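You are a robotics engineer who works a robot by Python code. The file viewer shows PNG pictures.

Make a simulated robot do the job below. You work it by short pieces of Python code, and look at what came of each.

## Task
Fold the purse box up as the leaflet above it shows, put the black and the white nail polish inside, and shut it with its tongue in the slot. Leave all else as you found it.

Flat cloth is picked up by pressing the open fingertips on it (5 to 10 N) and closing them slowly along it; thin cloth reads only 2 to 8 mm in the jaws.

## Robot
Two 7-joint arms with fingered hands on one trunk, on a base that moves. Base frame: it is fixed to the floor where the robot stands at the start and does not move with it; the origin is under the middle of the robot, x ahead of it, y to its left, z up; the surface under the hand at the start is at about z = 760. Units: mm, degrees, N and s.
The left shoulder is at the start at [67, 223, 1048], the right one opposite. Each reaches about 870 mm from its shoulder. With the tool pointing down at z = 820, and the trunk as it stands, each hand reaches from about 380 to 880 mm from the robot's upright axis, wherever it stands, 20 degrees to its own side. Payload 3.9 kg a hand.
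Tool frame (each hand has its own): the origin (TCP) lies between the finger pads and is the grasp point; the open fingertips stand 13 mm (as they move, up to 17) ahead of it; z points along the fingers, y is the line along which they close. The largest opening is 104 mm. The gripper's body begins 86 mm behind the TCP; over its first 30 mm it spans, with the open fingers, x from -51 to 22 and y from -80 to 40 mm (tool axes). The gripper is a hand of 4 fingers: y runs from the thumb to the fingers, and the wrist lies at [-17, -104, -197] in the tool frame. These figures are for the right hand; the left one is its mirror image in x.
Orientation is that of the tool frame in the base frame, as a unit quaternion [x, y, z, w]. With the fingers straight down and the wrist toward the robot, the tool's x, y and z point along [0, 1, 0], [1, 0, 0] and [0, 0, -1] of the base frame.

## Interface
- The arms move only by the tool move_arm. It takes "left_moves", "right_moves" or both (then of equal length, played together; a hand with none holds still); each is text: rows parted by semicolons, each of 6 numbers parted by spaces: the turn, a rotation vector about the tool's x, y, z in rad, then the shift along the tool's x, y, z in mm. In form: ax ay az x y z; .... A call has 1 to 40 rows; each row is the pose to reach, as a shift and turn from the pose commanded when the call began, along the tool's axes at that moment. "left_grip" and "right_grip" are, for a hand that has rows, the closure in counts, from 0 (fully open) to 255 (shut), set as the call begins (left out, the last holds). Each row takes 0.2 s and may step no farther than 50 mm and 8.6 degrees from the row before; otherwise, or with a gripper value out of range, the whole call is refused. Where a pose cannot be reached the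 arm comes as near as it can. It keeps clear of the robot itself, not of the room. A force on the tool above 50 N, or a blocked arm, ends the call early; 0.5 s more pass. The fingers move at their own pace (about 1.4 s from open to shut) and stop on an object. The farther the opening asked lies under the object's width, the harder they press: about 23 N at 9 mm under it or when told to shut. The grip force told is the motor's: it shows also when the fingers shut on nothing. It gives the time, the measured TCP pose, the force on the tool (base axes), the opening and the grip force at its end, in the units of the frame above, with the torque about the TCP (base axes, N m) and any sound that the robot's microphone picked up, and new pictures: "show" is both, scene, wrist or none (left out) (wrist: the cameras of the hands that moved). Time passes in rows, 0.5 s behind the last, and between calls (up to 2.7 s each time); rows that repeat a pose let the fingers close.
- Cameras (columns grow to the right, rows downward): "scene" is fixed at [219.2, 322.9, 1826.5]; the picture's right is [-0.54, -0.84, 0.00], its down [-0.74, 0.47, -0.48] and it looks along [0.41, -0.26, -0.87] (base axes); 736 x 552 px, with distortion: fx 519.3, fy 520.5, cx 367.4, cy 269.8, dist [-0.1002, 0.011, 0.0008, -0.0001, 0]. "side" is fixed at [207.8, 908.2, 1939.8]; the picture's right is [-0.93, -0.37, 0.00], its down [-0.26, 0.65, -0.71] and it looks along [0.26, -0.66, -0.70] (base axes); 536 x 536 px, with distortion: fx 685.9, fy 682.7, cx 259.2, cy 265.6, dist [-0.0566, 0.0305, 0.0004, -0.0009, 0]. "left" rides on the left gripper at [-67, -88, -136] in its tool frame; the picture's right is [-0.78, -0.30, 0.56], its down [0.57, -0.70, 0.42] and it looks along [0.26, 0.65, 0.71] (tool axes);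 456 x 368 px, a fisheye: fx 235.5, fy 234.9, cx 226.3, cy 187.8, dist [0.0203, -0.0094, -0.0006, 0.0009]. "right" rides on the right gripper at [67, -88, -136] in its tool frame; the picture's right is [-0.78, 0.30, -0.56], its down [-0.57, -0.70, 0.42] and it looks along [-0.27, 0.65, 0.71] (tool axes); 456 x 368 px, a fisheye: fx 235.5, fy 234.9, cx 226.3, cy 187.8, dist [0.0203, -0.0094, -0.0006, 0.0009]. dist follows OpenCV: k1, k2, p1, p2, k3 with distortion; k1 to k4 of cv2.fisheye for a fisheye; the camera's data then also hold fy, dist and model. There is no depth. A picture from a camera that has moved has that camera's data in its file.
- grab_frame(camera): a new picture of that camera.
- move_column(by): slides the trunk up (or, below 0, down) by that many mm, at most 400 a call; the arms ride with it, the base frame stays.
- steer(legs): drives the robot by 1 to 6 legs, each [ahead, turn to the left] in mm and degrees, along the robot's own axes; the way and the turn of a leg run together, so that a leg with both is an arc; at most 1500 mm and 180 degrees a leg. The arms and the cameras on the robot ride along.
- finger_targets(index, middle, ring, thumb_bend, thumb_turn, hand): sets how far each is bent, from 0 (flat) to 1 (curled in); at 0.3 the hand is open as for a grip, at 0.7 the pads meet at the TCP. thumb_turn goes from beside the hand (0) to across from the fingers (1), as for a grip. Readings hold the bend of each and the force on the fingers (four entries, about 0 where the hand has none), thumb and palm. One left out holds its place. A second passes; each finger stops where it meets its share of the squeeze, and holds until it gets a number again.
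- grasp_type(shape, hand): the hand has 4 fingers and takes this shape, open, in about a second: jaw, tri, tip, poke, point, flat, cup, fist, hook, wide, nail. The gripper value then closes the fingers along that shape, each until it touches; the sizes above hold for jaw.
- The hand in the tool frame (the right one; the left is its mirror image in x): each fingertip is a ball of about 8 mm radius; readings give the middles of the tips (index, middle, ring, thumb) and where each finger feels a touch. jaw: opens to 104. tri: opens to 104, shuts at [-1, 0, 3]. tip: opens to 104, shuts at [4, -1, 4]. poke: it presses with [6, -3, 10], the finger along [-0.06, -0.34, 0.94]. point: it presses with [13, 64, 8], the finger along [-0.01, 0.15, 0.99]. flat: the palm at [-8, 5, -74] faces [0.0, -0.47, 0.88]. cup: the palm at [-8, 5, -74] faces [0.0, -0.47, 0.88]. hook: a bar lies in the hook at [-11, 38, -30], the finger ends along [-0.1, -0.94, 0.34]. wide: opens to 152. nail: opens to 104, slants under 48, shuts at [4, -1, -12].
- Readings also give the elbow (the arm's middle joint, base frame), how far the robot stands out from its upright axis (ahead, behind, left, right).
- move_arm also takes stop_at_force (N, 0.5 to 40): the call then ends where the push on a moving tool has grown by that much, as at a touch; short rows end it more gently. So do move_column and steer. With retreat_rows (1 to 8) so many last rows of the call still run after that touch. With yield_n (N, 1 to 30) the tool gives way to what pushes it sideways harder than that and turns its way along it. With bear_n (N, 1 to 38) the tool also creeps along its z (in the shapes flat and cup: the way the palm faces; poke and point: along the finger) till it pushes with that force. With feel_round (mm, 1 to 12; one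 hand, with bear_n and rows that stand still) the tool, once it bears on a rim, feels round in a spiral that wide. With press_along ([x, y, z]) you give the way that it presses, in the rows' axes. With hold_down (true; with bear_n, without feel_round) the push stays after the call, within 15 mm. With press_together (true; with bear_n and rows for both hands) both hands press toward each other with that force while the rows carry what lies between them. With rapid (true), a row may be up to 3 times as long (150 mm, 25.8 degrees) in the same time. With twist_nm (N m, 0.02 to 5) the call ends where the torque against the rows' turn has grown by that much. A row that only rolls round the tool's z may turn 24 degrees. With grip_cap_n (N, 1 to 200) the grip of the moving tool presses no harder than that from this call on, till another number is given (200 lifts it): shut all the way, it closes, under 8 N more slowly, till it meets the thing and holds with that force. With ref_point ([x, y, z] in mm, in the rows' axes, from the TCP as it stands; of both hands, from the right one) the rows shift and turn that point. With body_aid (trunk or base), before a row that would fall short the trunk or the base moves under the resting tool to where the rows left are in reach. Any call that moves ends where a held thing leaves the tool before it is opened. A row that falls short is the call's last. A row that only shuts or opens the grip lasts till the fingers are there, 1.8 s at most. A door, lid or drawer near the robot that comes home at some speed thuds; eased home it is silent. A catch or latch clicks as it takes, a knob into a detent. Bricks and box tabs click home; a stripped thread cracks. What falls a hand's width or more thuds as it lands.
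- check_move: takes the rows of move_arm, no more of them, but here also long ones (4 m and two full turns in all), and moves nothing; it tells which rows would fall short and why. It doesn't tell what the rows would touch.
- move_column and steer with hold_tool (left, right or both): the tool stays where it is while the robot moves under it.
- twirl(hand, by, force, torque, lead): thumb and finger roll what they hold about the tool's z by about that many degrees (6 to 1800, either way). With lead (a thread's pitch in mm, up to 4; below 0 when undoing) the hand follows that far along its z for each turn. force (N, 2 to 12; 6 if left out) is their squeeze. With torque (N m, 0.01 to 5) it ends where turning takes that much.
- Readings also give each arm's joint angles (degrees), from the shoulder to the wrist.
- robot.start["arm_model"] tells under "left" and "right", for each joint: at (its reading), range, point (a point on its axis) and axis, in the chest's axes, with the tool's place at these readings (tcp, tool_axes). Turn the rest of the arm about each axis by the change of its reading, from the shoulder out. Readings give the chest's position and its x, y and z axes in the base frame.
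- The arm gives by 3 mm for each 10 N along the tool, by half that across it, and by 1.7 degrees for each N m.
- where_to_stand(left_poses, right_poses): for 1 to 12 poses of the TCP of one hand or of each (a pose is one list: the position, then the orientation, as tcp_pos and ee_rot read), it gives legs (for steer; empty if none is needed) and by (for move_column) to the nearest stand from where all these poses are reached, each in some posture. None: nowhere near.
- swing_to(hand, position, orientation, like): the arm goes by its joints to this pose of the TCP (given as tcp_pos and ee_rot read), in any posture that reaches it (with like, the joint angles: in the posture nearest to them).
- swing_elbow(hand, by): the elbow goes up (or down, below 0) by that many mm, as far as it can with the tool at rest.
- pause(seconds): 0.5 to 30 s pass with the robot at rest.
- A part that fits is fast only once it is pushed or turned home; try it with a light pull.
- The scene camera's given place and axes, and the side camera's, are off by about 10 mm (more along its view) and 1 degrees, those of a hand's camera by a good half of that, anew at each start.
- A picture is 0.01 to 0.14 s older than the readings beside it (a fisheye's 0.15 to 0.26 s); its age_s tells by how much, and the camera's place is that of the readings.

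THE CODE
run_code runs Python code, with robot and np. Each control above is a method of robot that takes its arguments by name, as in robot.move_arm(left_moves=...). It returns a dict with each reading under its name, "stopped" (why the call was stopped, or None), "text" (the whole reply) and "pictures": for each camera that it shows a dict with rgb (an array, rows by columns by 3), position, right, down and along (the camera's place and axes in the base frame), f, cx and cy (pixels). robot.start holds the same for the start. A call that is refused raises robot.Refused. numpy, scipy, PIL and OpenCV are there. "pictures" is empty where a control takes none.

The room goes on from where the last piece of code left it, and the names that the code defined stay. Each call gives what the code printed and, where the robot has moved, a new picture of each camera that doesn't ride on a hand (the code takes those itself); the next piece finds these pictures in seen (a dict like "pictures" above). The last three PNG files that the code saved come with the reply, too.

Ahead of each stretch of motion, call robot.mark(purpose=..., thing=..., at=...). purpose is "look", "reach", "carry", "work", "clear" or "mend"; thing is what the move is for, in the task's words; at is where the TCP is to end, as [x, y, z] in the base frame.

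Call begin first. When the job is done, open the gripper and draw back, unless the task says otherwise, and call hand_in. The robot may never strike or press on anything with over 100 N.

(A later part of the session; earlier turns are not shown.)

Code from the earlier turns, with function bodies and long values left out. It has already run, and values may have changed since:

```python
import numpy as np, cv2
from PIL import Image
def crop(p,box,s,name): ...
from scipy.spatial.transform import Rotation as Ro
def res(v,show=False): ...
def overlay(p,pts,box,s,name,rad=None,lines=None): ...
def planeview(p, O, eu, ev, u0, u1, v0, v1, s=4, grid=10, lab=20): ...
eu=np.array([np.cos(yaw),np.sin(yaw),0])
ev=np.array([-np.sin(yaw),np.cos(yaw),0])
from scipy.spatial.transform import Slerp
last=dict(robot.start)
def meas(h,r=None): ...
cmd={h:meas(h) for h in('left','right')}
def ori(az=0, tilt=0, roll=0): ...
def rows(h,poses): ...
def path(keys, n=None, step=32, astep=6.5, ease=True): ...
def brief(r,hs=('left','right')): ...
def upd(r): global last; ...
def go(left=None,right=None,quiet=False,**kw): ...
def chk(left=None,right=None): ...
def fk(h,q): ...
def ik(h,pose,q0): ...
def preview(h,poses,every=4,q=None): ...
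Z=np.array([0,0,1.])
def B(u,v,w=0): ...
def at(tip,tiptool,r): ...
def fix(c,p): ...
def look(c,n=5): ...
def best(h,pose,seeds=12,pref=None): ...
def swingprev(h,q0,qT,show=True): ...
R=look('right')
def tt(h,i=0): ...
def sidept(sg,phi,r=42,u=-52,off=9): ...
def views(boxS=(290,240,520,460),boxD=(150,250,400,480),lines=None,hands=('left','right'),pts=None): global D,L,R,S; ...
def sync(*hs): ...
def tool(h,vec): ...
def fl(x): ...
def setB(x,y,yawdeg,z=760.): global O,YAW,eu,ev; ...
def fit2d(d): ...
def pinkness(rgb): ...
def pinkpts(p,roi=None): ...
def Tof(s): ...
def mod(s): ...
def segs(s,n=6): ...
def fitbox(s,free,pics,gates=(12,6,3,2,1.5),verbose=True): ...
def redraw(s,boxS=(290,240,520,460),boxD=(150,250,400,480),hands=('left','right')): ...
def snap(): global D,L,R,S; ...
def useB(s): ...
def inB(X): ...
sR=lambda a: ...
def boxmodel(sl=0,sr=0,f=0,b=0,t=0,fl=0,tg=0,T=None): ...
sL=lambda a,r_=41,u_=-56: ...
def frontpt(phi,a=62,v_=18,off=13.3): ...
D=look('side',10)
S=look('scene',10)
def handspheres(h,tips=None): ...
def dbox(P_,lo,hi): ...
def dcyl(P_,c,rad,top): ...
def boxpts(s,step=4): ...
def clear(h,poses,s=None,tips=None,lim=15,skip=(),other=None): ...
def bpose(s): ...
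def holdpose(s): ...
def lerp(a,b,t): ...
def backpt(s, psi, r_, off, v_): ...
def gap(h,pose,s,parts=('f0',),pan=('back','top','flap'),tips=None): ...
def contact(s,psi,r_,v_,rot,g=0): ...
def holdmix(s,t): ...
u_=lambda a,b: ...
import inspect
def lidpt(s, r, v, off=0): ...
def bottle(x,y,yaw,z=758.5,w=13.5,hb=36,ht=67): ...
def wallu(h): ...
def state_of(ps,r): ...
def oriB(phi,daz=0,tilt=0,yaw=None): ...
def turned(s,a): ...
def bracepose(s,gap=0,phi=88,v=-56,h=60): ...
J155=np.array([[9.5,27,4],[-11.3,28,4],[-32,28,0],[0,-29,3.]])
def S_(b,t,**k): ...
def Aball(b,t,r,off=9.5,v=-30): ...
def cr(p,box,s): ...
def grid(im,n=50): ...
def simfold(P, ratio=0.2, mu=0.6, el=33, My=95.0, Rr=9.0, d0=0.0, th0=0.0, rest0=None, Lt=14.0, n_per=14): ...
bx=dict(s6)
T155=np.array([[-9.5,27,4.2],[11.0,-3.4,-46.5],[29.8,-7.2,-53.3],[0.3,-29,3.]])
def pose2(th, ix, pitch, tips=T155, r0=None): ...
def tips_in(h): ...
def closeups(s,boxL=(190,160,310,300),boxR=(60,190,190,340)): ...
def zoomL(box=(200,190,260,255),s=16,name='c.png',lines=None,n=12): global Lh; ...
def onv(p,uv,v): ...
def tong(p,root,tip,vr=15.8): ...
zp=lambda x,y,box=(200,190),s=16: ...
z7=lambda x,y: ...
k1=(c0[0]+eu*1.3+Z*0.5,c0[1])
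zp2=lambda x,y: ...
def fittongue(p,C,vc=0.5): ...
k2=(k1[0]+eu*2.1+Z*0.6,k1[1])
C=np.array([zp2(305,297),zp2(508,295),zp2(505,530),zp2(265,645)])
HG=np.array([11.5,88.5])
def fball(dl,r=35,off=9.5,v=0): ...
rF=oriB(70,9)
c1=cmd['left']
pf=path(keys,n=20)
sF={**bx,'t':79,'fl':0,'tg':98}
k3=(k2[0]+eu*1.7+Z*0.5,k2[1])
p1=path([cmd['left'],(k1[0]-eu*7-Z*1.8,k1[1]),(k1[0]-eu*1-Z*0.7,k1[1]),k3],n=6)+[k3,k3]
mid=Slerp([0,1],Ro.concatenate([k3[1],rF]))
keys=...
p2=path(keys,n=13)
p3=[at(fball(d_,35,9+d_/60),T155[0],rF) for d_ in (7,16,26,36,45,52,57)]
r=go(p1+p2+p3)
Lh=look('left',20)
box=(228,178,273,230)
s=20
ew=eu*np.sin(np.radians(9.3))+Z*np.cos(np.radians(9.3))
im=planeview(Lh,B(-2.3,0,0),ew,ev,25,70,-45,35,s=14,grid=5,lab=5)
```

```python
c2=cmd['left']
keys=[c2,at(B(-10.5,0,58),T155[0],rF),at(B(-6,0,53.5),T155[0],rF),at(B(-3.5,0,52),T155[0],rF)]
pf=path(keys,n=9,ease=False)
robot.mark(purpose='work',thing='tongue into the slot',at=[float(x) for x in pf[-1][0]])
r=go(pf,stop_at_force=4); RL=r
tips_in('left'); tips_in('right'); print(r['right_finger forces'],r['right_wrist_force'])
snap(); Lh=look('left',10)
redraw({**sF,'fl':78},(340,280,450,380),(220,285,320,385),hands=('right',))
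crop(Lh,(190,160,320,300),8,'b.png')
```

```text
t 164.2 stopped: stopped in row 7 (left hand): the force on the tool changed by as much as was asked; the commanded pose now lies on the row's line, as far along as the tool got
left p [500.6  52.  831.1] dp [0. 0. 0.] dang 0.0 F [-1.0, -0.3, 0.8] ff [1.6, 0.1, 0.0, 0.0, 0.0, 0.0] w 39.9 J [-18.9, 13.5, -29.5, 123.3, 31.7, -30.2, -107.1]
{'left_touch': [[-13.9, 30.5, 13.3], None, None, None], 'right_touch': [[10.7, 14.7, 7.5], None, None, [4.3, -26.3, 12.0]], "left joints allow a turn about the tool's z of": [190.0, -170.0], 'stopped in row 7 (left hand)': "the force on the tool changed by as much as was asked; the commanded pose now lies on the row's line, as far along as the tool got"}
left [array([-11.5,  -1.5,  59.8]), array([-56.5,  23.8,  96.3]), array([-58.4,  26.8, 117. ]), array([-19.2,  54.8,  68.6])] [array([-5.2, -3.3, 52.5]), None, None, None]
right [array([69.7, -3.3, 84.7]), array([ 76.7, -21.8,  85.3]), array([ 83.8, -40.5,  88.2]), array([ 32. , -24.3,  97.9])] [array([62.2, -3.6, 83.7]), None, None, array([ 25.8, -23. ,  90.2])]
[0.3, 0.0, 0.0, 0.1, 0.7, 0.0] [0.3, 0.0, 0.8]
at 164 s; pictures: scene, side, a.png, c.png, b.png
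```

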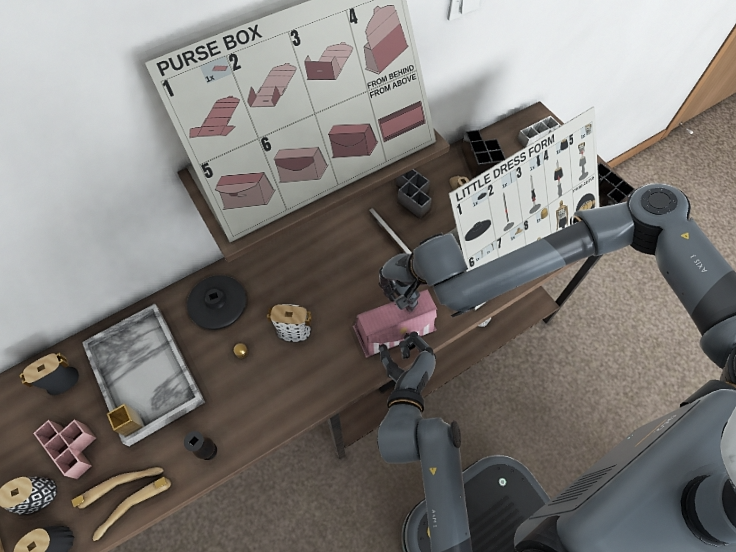

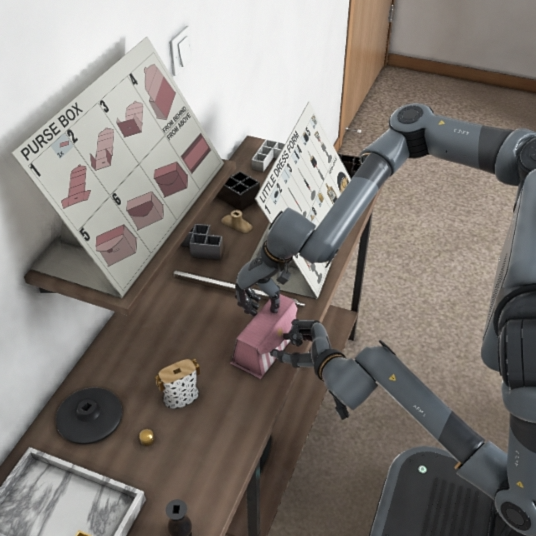

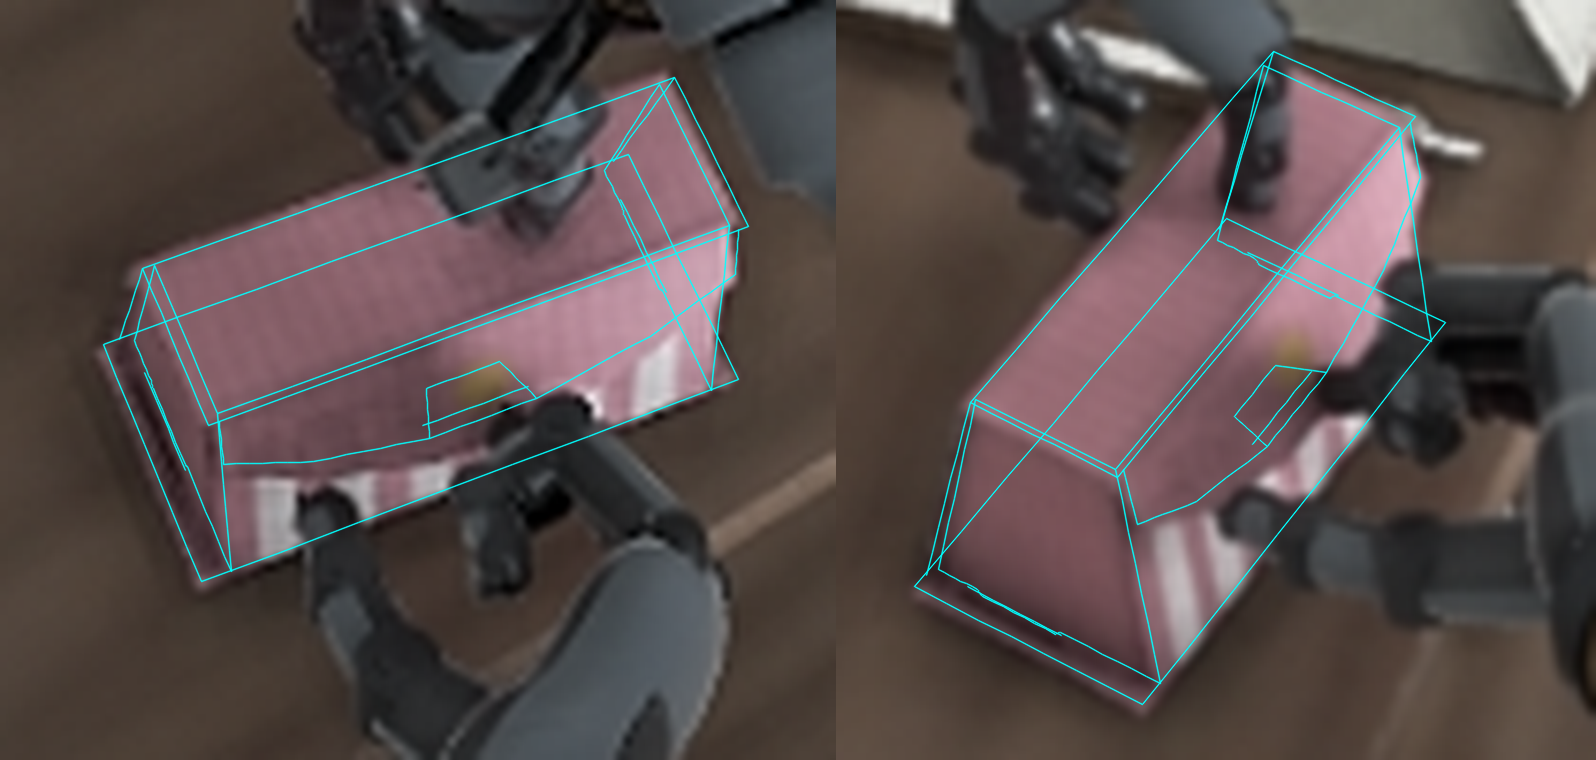

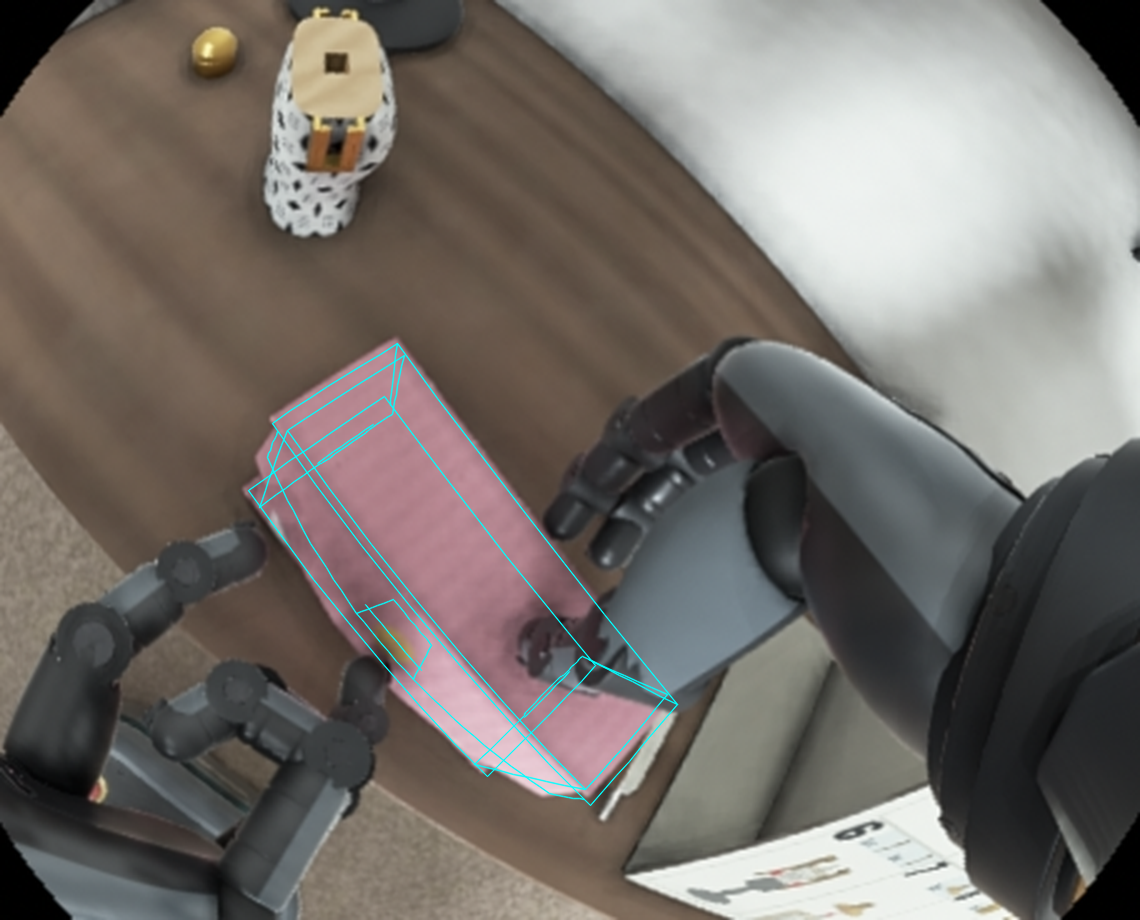

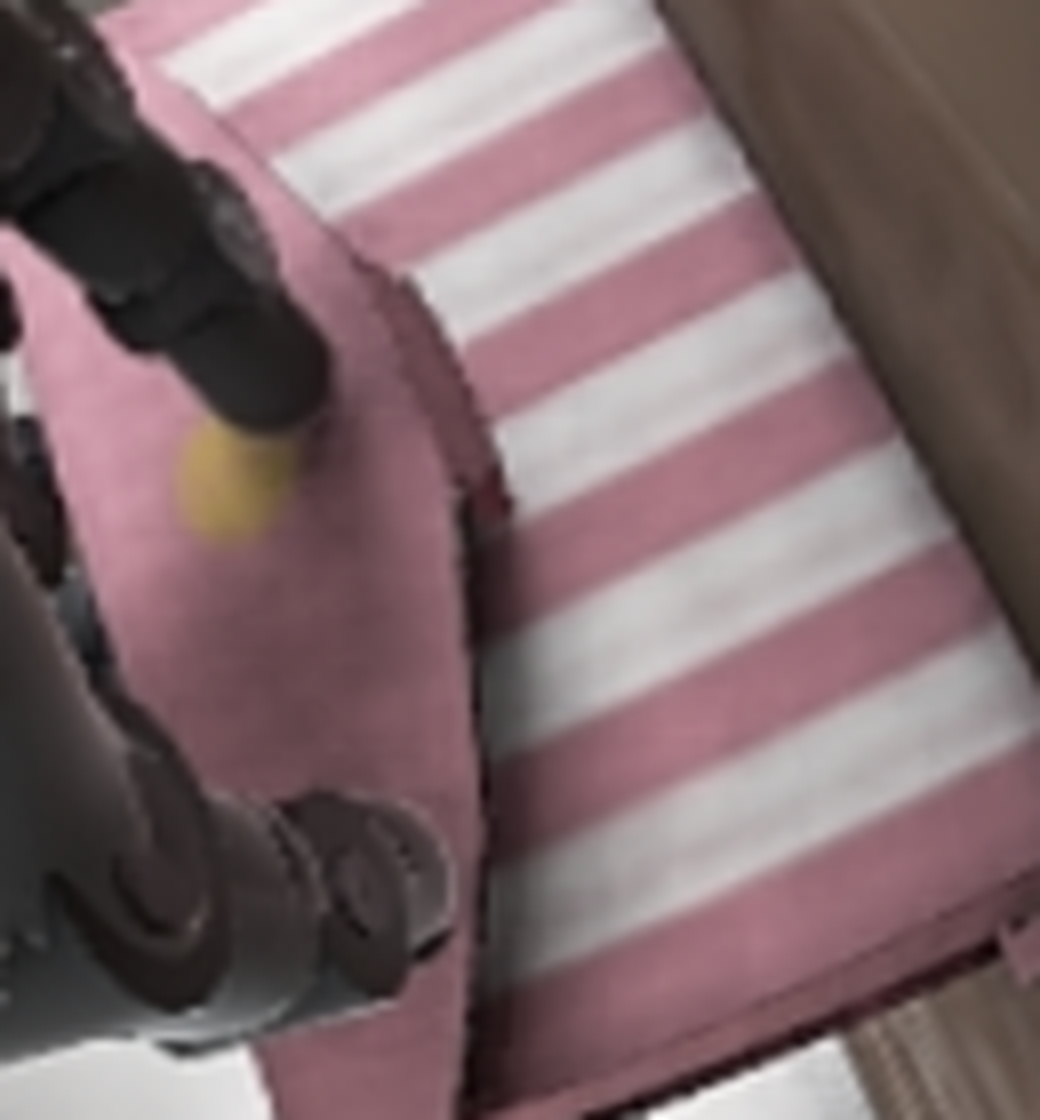

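```python
Lh=look('left',25)
box=(222,180,267,232); s=20
im=cv2.resize(Lh['rgb'][box[1]:box[3],box[0]:box[2]].astype(np.float32),None,fx=s,fy=s,interpolation=cv2.INTER_CUBIC)
im=np.clip((np.clip(im,0,255)/255)**0.7*300,0,255).astype(np.uint8); Image.fromarray(im).save('a.png')
print(inB(Lh['position']))
im=planeview(Lh,B(-2.3,0,0),ew,ev,25,70,-45,35,s=14,grid=5,lab=5); im=np.clip((im/255.)**0.7*300,0,255).astype(np.uint8); Image.fromarray(im).save('b.png')
print(r['text'])
s9=fitbox({**sF,'fl':68},['x','y','yaw','fl'],[S,D,R],gates=(3,2,1.5))
```

```text
[-183.99   90.52   50.69]
time_s: 164.2
left_tcp_pos: [500.6, 52.0, 831.1]
left_ee_rot: [0.819, -0.022, 0.573, 0.015]
left_wrist_force: [-1.0, -0.3, 0.8]
left_ft_torque: [-0.04, -0.04, -0.01]
left_grip_width: 39.9
left_gripper_force: 0.2
left_shape: tip
left_bend: [0.54, 0.93, 0.95, 0.55, 1.0]
left_finger forces: [1.6, 0.1, 0.0, 0.0, 0.0, 0.0]
left_fingertips: [[-9.1, 27.8, 5.2], [11.2, -3.9, -45.7], [30.2, -7.1, -54.1], [-0.6, -29.0, 2.7]]
left_touch: [[-13.9, 30.5, 13.3], -, -, -]
left_joint angles: [-18.9, 13.5, -29.5, 123.3, 31.7, -30.2, -107.1]
left_elbow: [-5.1, 274.0, 911.8]
right_tcp_pos: [562.0, -4.8, 855.8]
right_ee_rot: [0.653, 0.746, -0.1, -0.088]
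right_wrist_force: [0.3, 0.0, 0.8]
right_ft_torque: [0.02, -0.02, -0.02]
right_grip_width: 28.5
right_gripper_force: 0.0
right_shape: jaw
right_bend: [0.59, 0.59, 0.59, 0.59, 1.0]
right_finger forces: [0.3, 0.0, 0.0, 0.1, 0.7, 0.0]
right_fingertips: [[8.5, 21.3, 4.6], [-11.3, 21.7, 3.9], [-31.2, 21.5, 0.9], [1.0, -23.1, 3.1]]
right_touch: [[10.7, 14.7, 7.5], -, -, [4.3, -26.3, 12.0]]
right_joint angles: [72.8, 41.4, -85.6, 101.8, 56.1, -67.0, 76.3]
right_elbow: [353.3, -328.0, 1147.1]
left joints allow a turn about the tool's z of: [190.0, -170.0]
trunk travel left (down, up): [-640.0, 300.0]
robot x, y, heading: [-2.9, -0.6, -0.2]
stands out: [631.0, 235.0, 340.0, 397.0]
chest position: [-0.6, -0.5, 1185.3]
chest axes: [[1.0, 0.0, 0.0004], [0.0, 1.0, -0.0001], [-0.0004, 0.0001, 1.0]]
stopped in row 7 (left hand): the force on the tool changed by as much as was asked; the commanded pose now lies on the row's line, as far along as the tool got
{'x': 514.4, 'y': 25.0, 'yaw': -11.4, 'fl': 63.7} [('scene', 135), ('side', 125), ('right', 357)]
at 164 s; pictures: a.png, b.png
```

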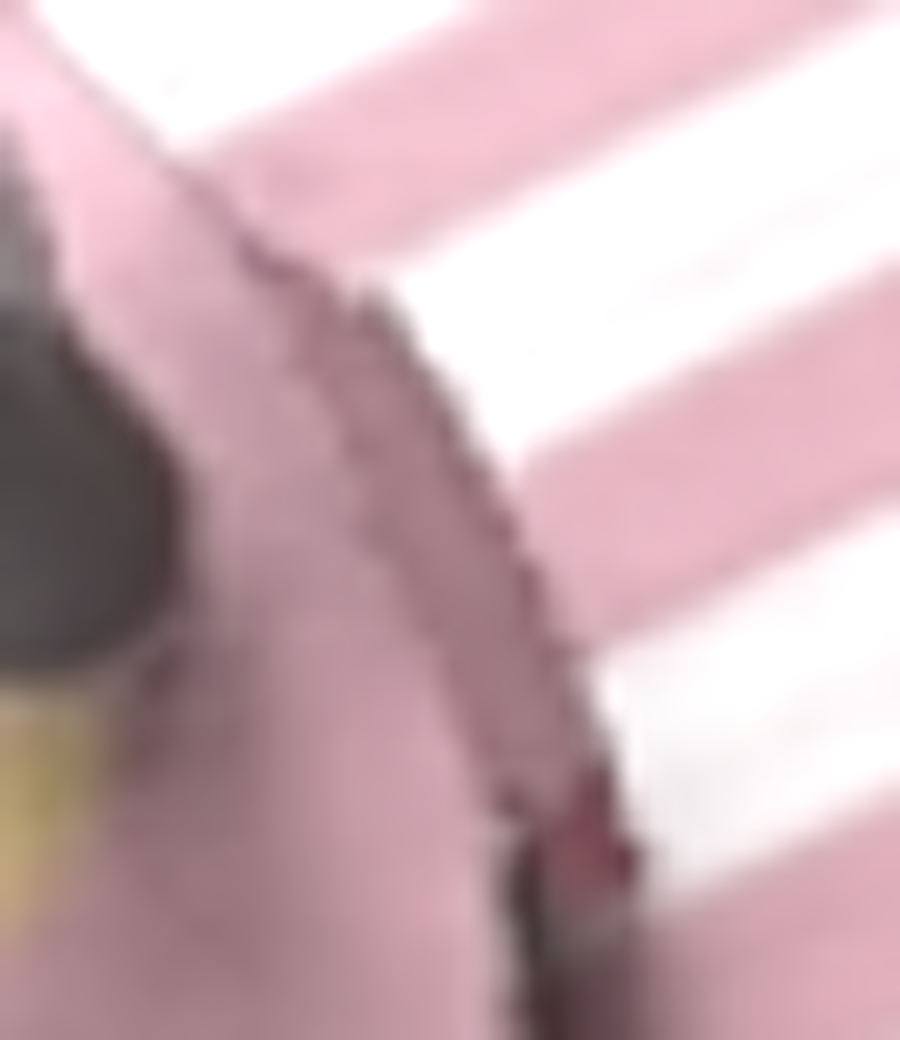

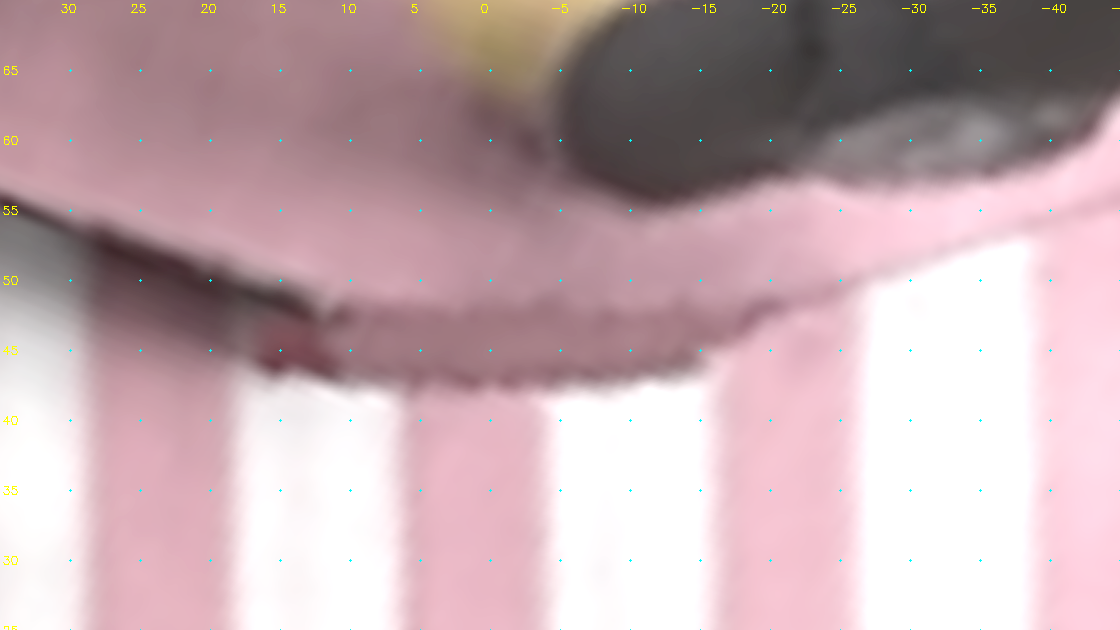

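```python
sync('right') if len(inspect.signature(sync).parameters) else sync()
r0=cmd['right']; c3=cmd['left']
pa=path([r0,(r0[0]+Z*2,r0[1])],n=3)
pf=[c3]+path([c3,(c3[0]+Z*3.5+eu*0.3,c3[1])],n=4)
r=go(pf,pa); RL=r
tips_in('left'); tips_in('right')
def slotview():
    global Lh
    Lh=look('left',25)
    im=planeview(Lh,B(-2.3,0,0),ew,ev,25,70,-45,35,s=14,grid=5,lab=5); im=np.clip((im/255.)**0.7*300,0,255).astype(np.uint8); Image.fromarray(im).save('b.png')
    crop(Lh,(170,140,340,368),4.5,'a.png')
slotview()
```

```text
t 165.6 stopped: None
left p [500.6  50.8 835.9] dp [-0.29 -1.14  1.3 ] dang 0.2 F [-1.5, 0.1, -0.8] ff [1.6, 0.0, 0.1, 0.0, 0.0, 0.0] w 39.4 J [-18.9, 13.3, -29.5, 123.8, 31.2, -30.8, -106.6]
right p [564.1  -3.7 856. ] dp [ 2.1  1.1 -1.8] dang 0.3 F [1.2, -0.2, -0.4] ff [0.9, 0.0, 0.0, 0.0, 0.0, 0.0] w 29.9 J [72.9, 41.3, -85.4, 101.7, 56.1, -67.1, 76.3]
{'left_touch': [[-14.0, 29.3, 12.2], None, None, None], 'right_touch': [[11.0, 17.5, 6.6], None, None, None], "left joints allow a turn about the tool's z of": [190.0, -160.0], "right joints allow a turn about the tool's z of": [110.0, -120.0]}
left [array([-11.6,  -1.9,  65. ]), array([-56.4,  22.6, 101. ]), array([-58.2,  25.5, 121.7]), array([-19. ,  53.6,  73.5])] [array([-6.1, -3.4, 57.5]), None, None, None]
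right [array([71.9, -1.1, 85.2]), array([ 78.5, -20.4,  85.5]), array([ 85.6, -39. ,  88.4]), array([ 33.9, -22.7,  98. ])] [array([66.8, -0.8, 84.1]), None, None, None]
at 166 s; pictures: scene, side, b.png, a.png
```

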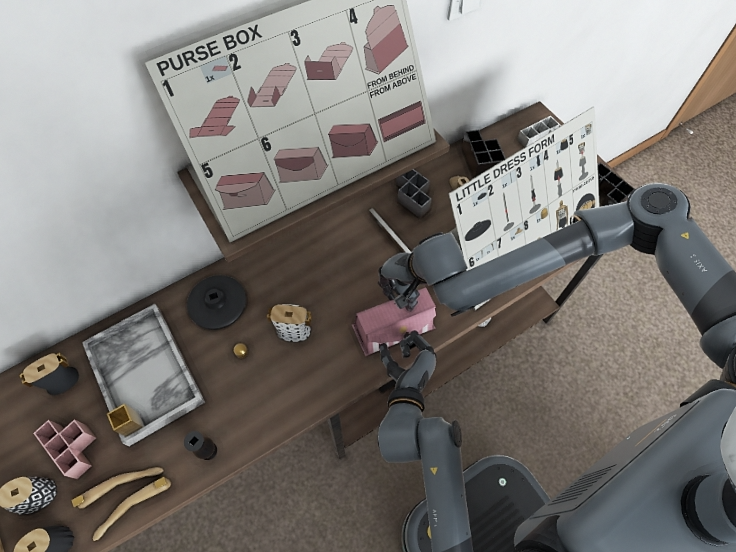

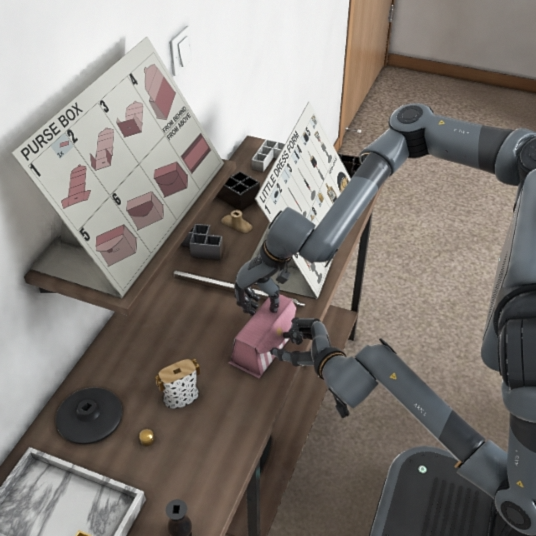

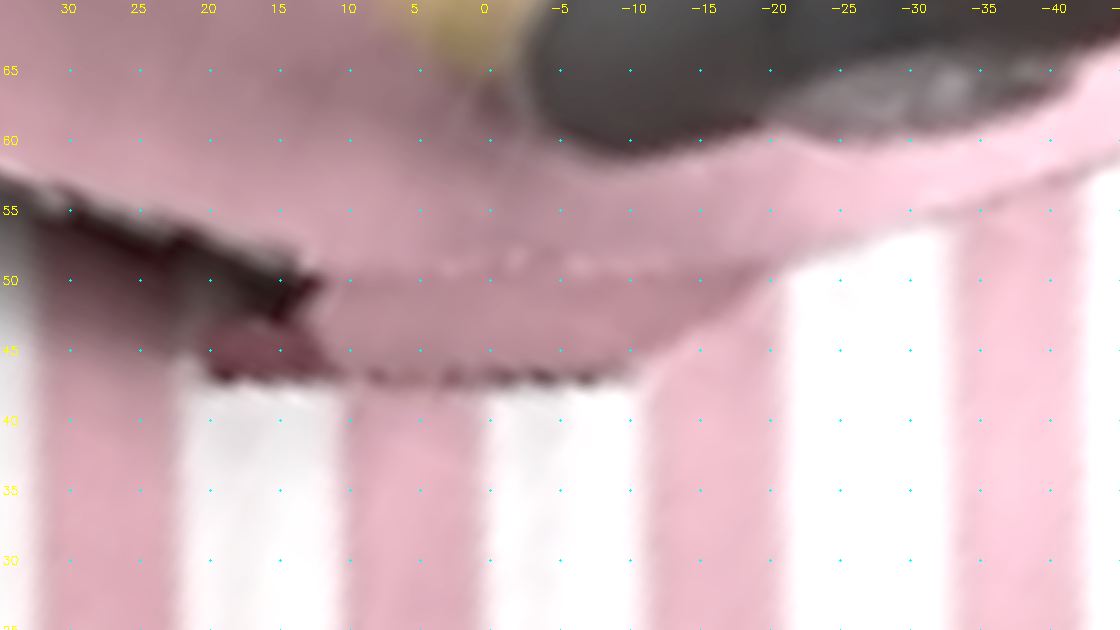

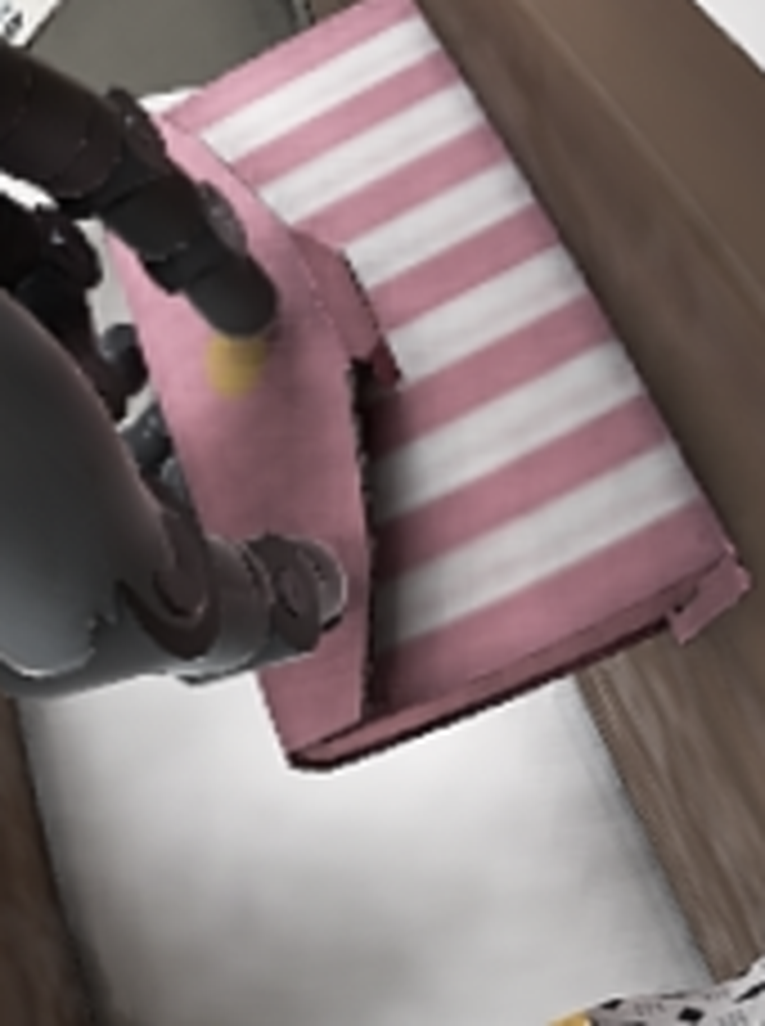

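```python
snap(); Rh=look('right',10)
im=planeview(Rh,B(0,0,89.5),eu,ev,-40,80,-95,95,s=7,grid=10,lab=10); Image.fromarray(im).save('a.png')
s10=fitbox({**s9,'fl':60},['x','y','yaw','fl'],[S,D,Rh],gates=(4,2,1.5))
pl_,ql=meas('left'); tw=[pl_+ql.apply(t) for t in last['left_fingertips']]
overlay(Rh,[tw[0]],(85,190,205,330),7,'b.png',7.3,mod(s10)[-2:-1])
overlay(Lh,[tw[0]],(190,170,290,260),9,'c.png',7.3,mod(s10)[-2:])
print([np.round(inB(x),1) for x in mod(s10)[-1]])
```

```text
{'x': 517.9, 'y': 22.8, 'yaw': -10.7, 'fl': 56.0} [('scene', 127), ('side', 121), ('right', 357)]
[array([-8.7, 16.3, 49.9]), array([ 4. , 11.5, 43.8]), array([  4.3, -10.5,  43.8]), array([ -8.3, -15.7,  49.9])]
at 166 s; pictures: a.png, b.png, c.png
```

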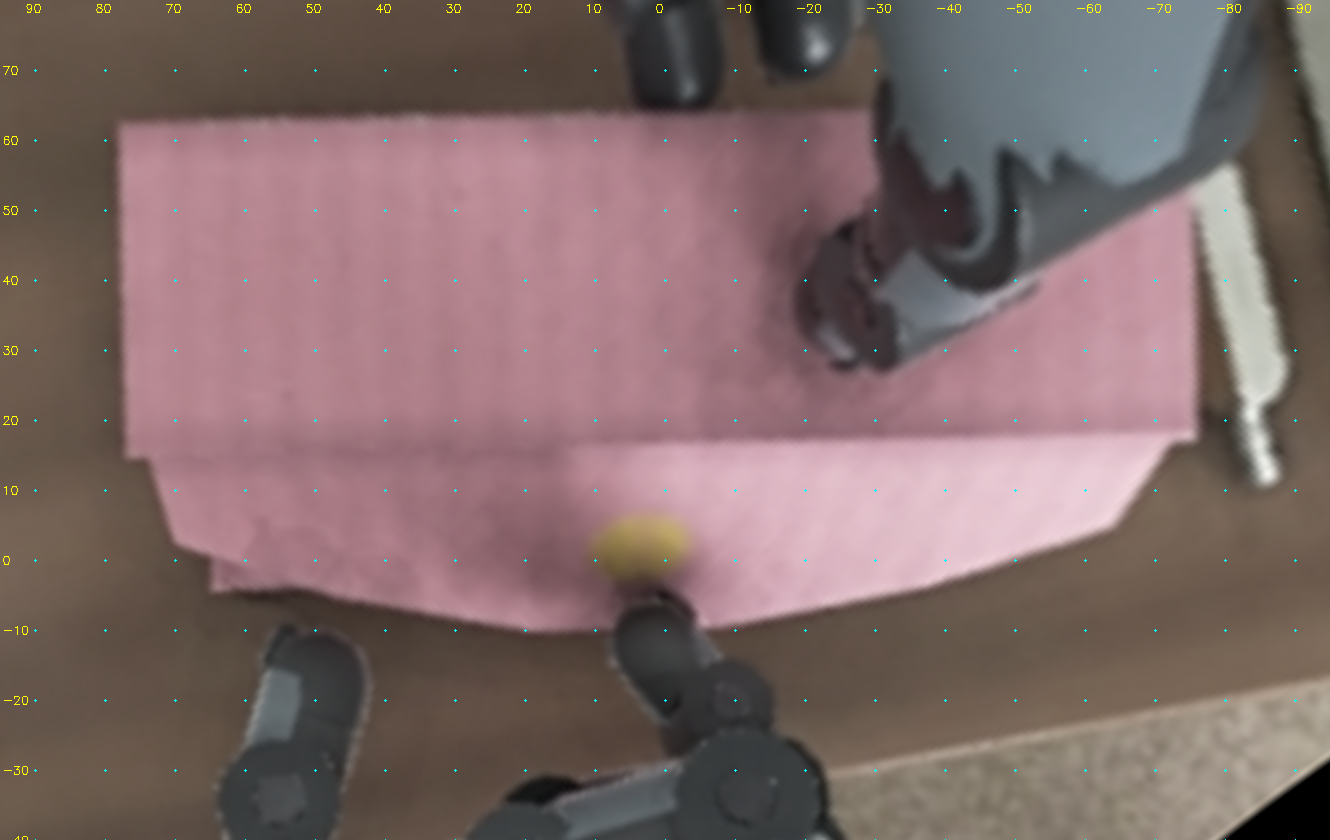

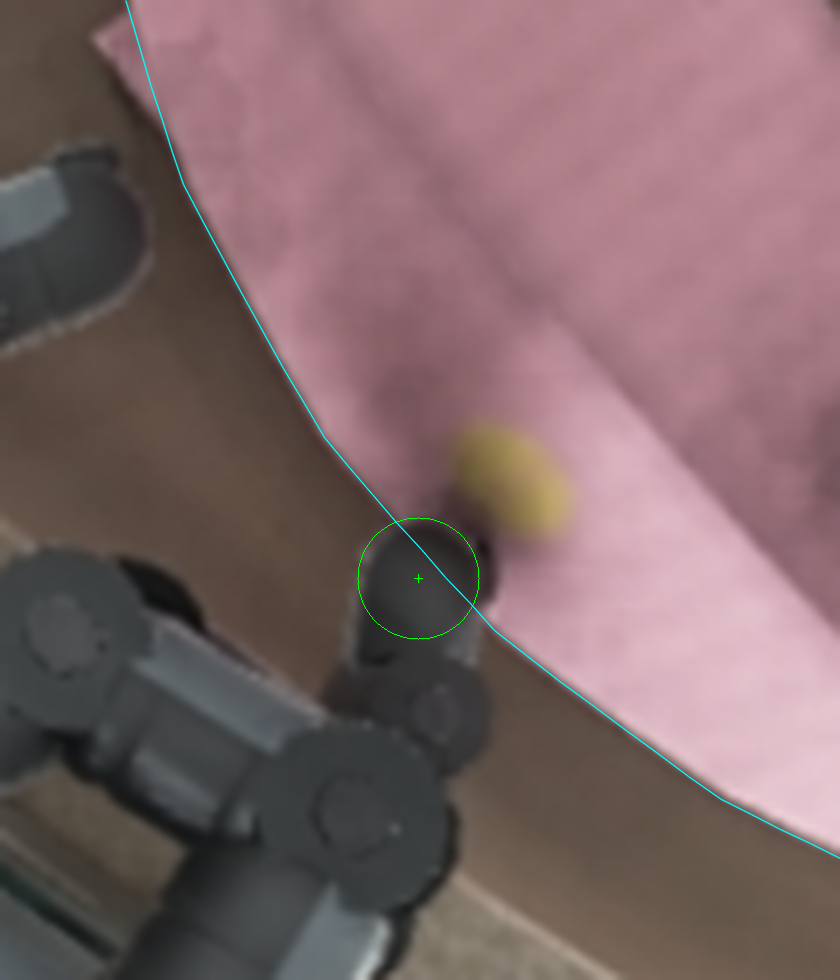

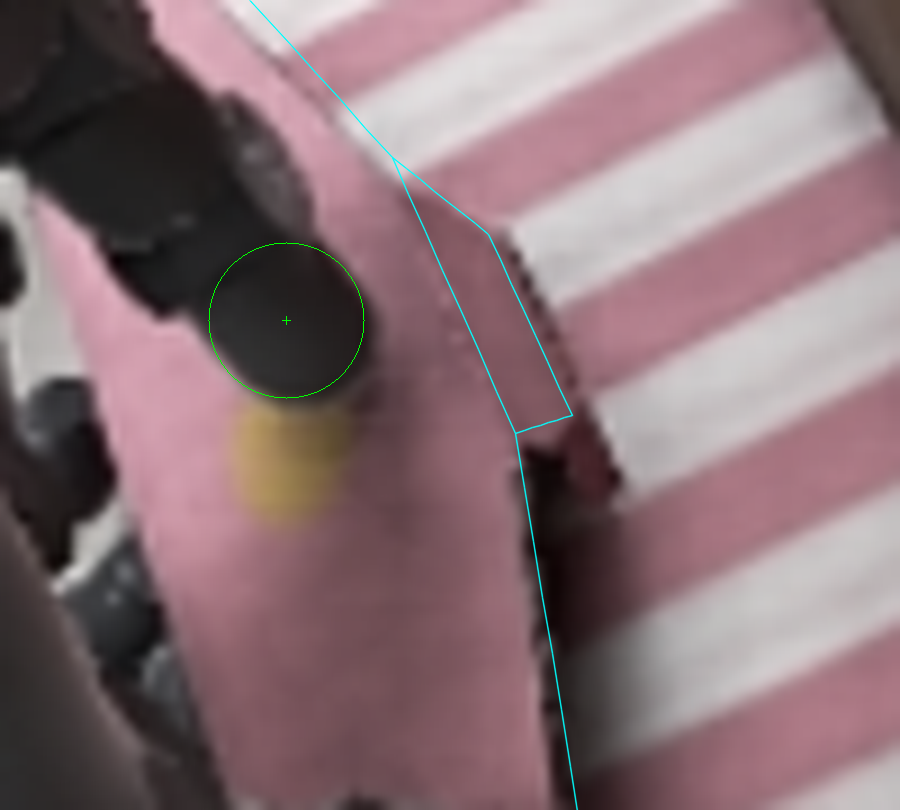

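```python
c4=cmd['left']; r0=cmd['right']
pl_,ql=meas('left'); now=inB(pl_+ql.apply(last['left_fingertips'][0])); print(now)
def rel(u,h,v=None,c=c4,now=now): return (c[0]+eu*(u-now[0])+Z*(h-now[2])+ev*(0 if v is None else v-now[1]),c[1])
keys=[c4,rel(-16,57,-1),rel(-19,49.5,0),rel(-17.5,46,0.5),rel(-14.5,45.6,0.5)]
pf=path(keys,n=10)
pa=path([r0,(r0[0]+Z*1.0,r0[1])],n=3)
r=go(pf,pa); RL=r
tips_in('left'); tips_in('right')
def slotview(du=2.5):
    global Lh
    Lh=look('left',25)
    im=planeview(Lh,B(du,0,0),ew,ev,25,70,-45,35,s=14,grid=5,lab=5); im=np.clip((im/255.)**0.7*300,0,255).astype(np.uint8); Image.fromarray(im).save('b.png')
    crop(Lh,(140,130,340,368),4.5,'a.png')
slotview()
```

```text
[-11.57  -1.89  64.99]
t 167.8 stopped: None
left p [498.8  55.  813.4] dp [ 0.3   0.14 -1.81] dang 0.3 F [-0.4, -0.6, 0.1] ff [0.1, 0.1, 0.0, 0.0, 0.0, 0.0] w 40.1 J [-18.9, 15.3, -30.1, 121.2, 33.5, -26.9, -107.9]
right p [563.9  -3.1 857.6] dp [ 1.9  1.7 -1.2] dang 0.2 F [0.4, -0.2, 0.8] ff [0.4, 0.0, 0.1, 0.0, 1.0, 0.0] w 28.3 J [72.9, 41.4, -85.3, 101.8, 56.3, -67.2, 76.3]
{'right_touch': [[11.0, 15.3, 6.8], None, None, [3.6, -25.9, 12.8]], "left joints allow a turn about the tool's z of": [190.0, -170.0], "right joints allow a turn about the tool's z of": [110.0, -120.0]}
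left [array([-14.9,   1.6,  42. ]), array([-58.9,  26.2,  78.5]), array([-60.8,  29.1,  99.2]), array([-21.7,  57.3,  51. ])] []
right [array([70.1, -0.9, 86.5]), array([ 78.2, -19.9,  87.1]), array([ 85.2, -38.5,  90. ]), array([ 33.5, -22.2,  99.7])] [array([64.4, -1. , 86. ]), None, None, array([ 27.7, -21.4,  91.1])]
at 168 s; pictures: scene, side, b.png, a.png
```

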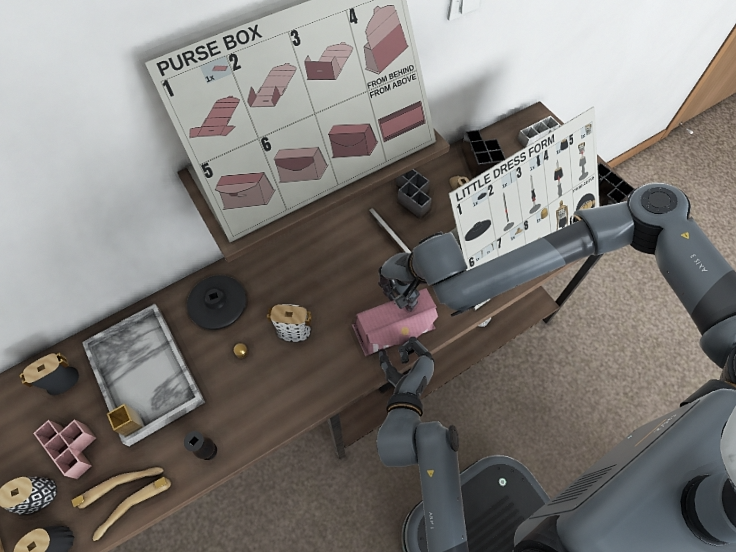

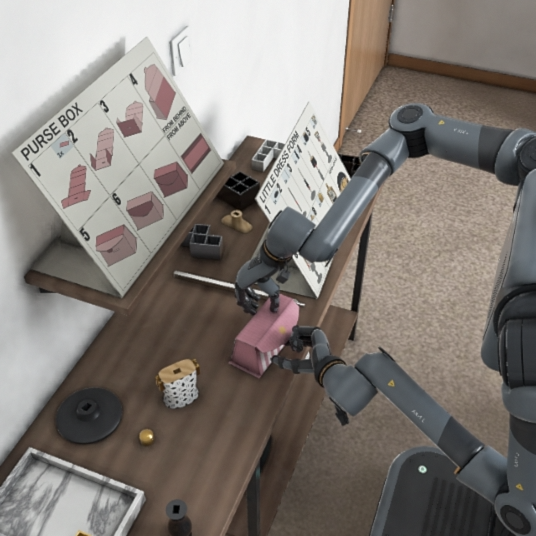

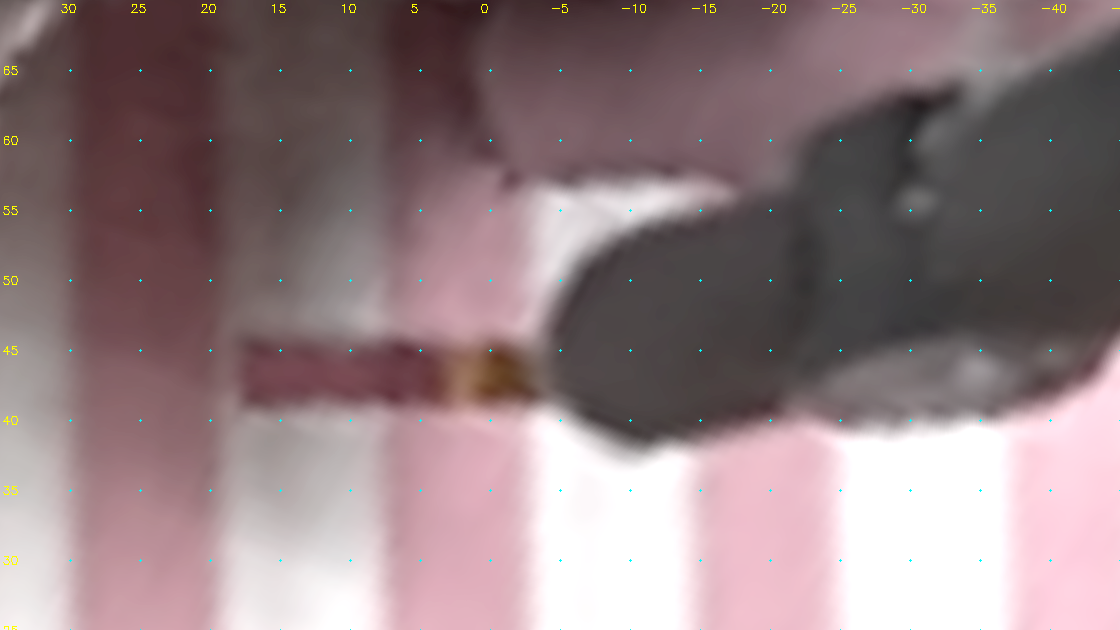

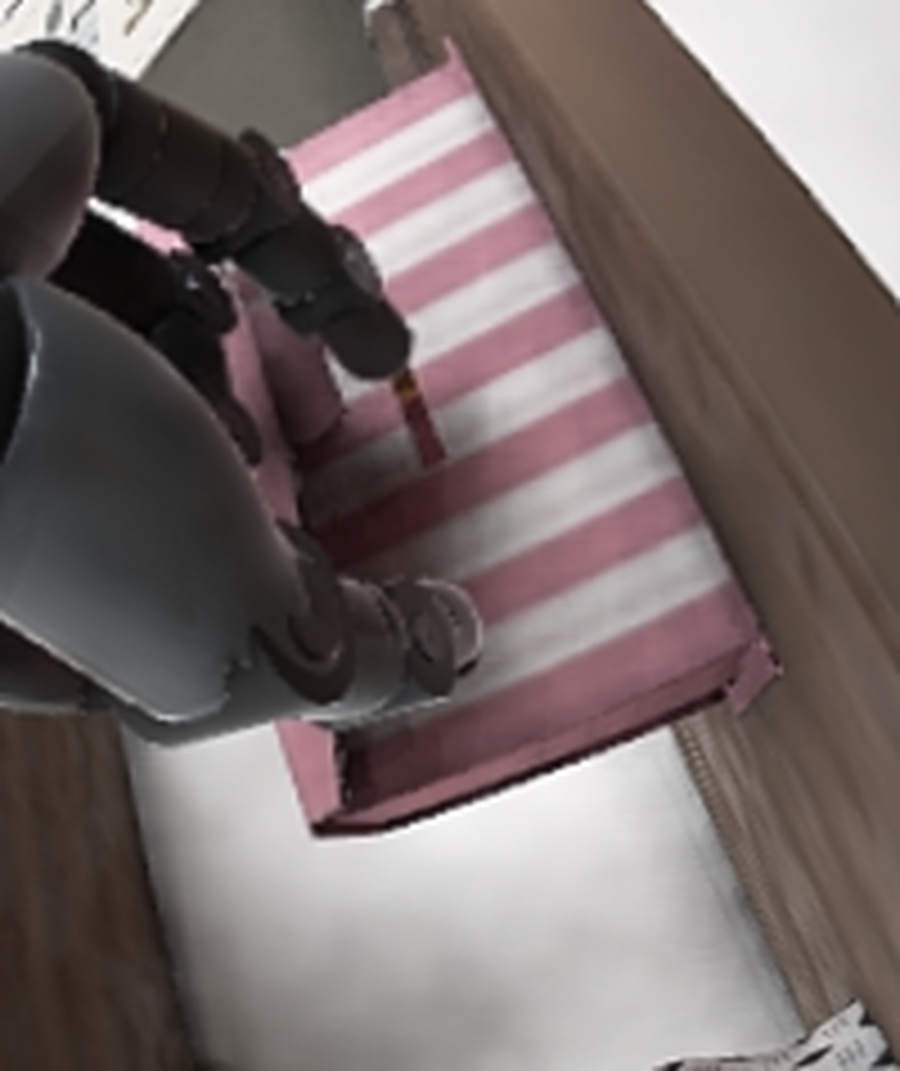

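```python
snap(); Rh=look('right',10); Lh=look('left',25)
s11=fitbox({**s10,'fl':28,'t':77},['x','y','yaw','t','fl'],[S,D,Rh],gates=(6,3,2,1.5))
print([np.round(inB(x),1) for x in mod(s11)[-1]],inB(lidpt(s11,47.5,0)))
im=planeview(Rh,B(0,0,89.5),eu,ev,-40,80,-95,95,s=7,grid=10,lab=10); Image.fromarray(im).save('b.png')
box=(180,175,240,245); s=15
im=cv2.resize(Lh['rgb'][box[1]:box[3],box[0]:box[2]].astype(np.float32),None,fx=s,fy=s,interpolation=cv2.INTER_CUBIC)
im=np.clip((np.clip(im,0,255)/255)**0.6*330,0,255).astype(np.uint8); Image.fromarray(im).save('a.png')
overlay(Lh,[],box,15,'c.png',None,mod({**s11,'tg':94})[-2:])
print(inB(Lh['position']))
```

```text
{'x': 517.9, 'y': 22.8, 'yaw': -10.7, 't': 78.3, 'fl': 37.4} [('scene', 125), ('side', 147), ('right', 393)]
[array([-20. ,  16.3,  61. ]), array([-10. ,  11.4,  51.1]), array([ -9.7, -10.6,  51.1]), array([-19.6, -15.7,  61. ])] [11.4  -0.   88.79]
[-186.07   92.75   33.99]
at 168 s; pictures: b.png, a.png, c.png
```

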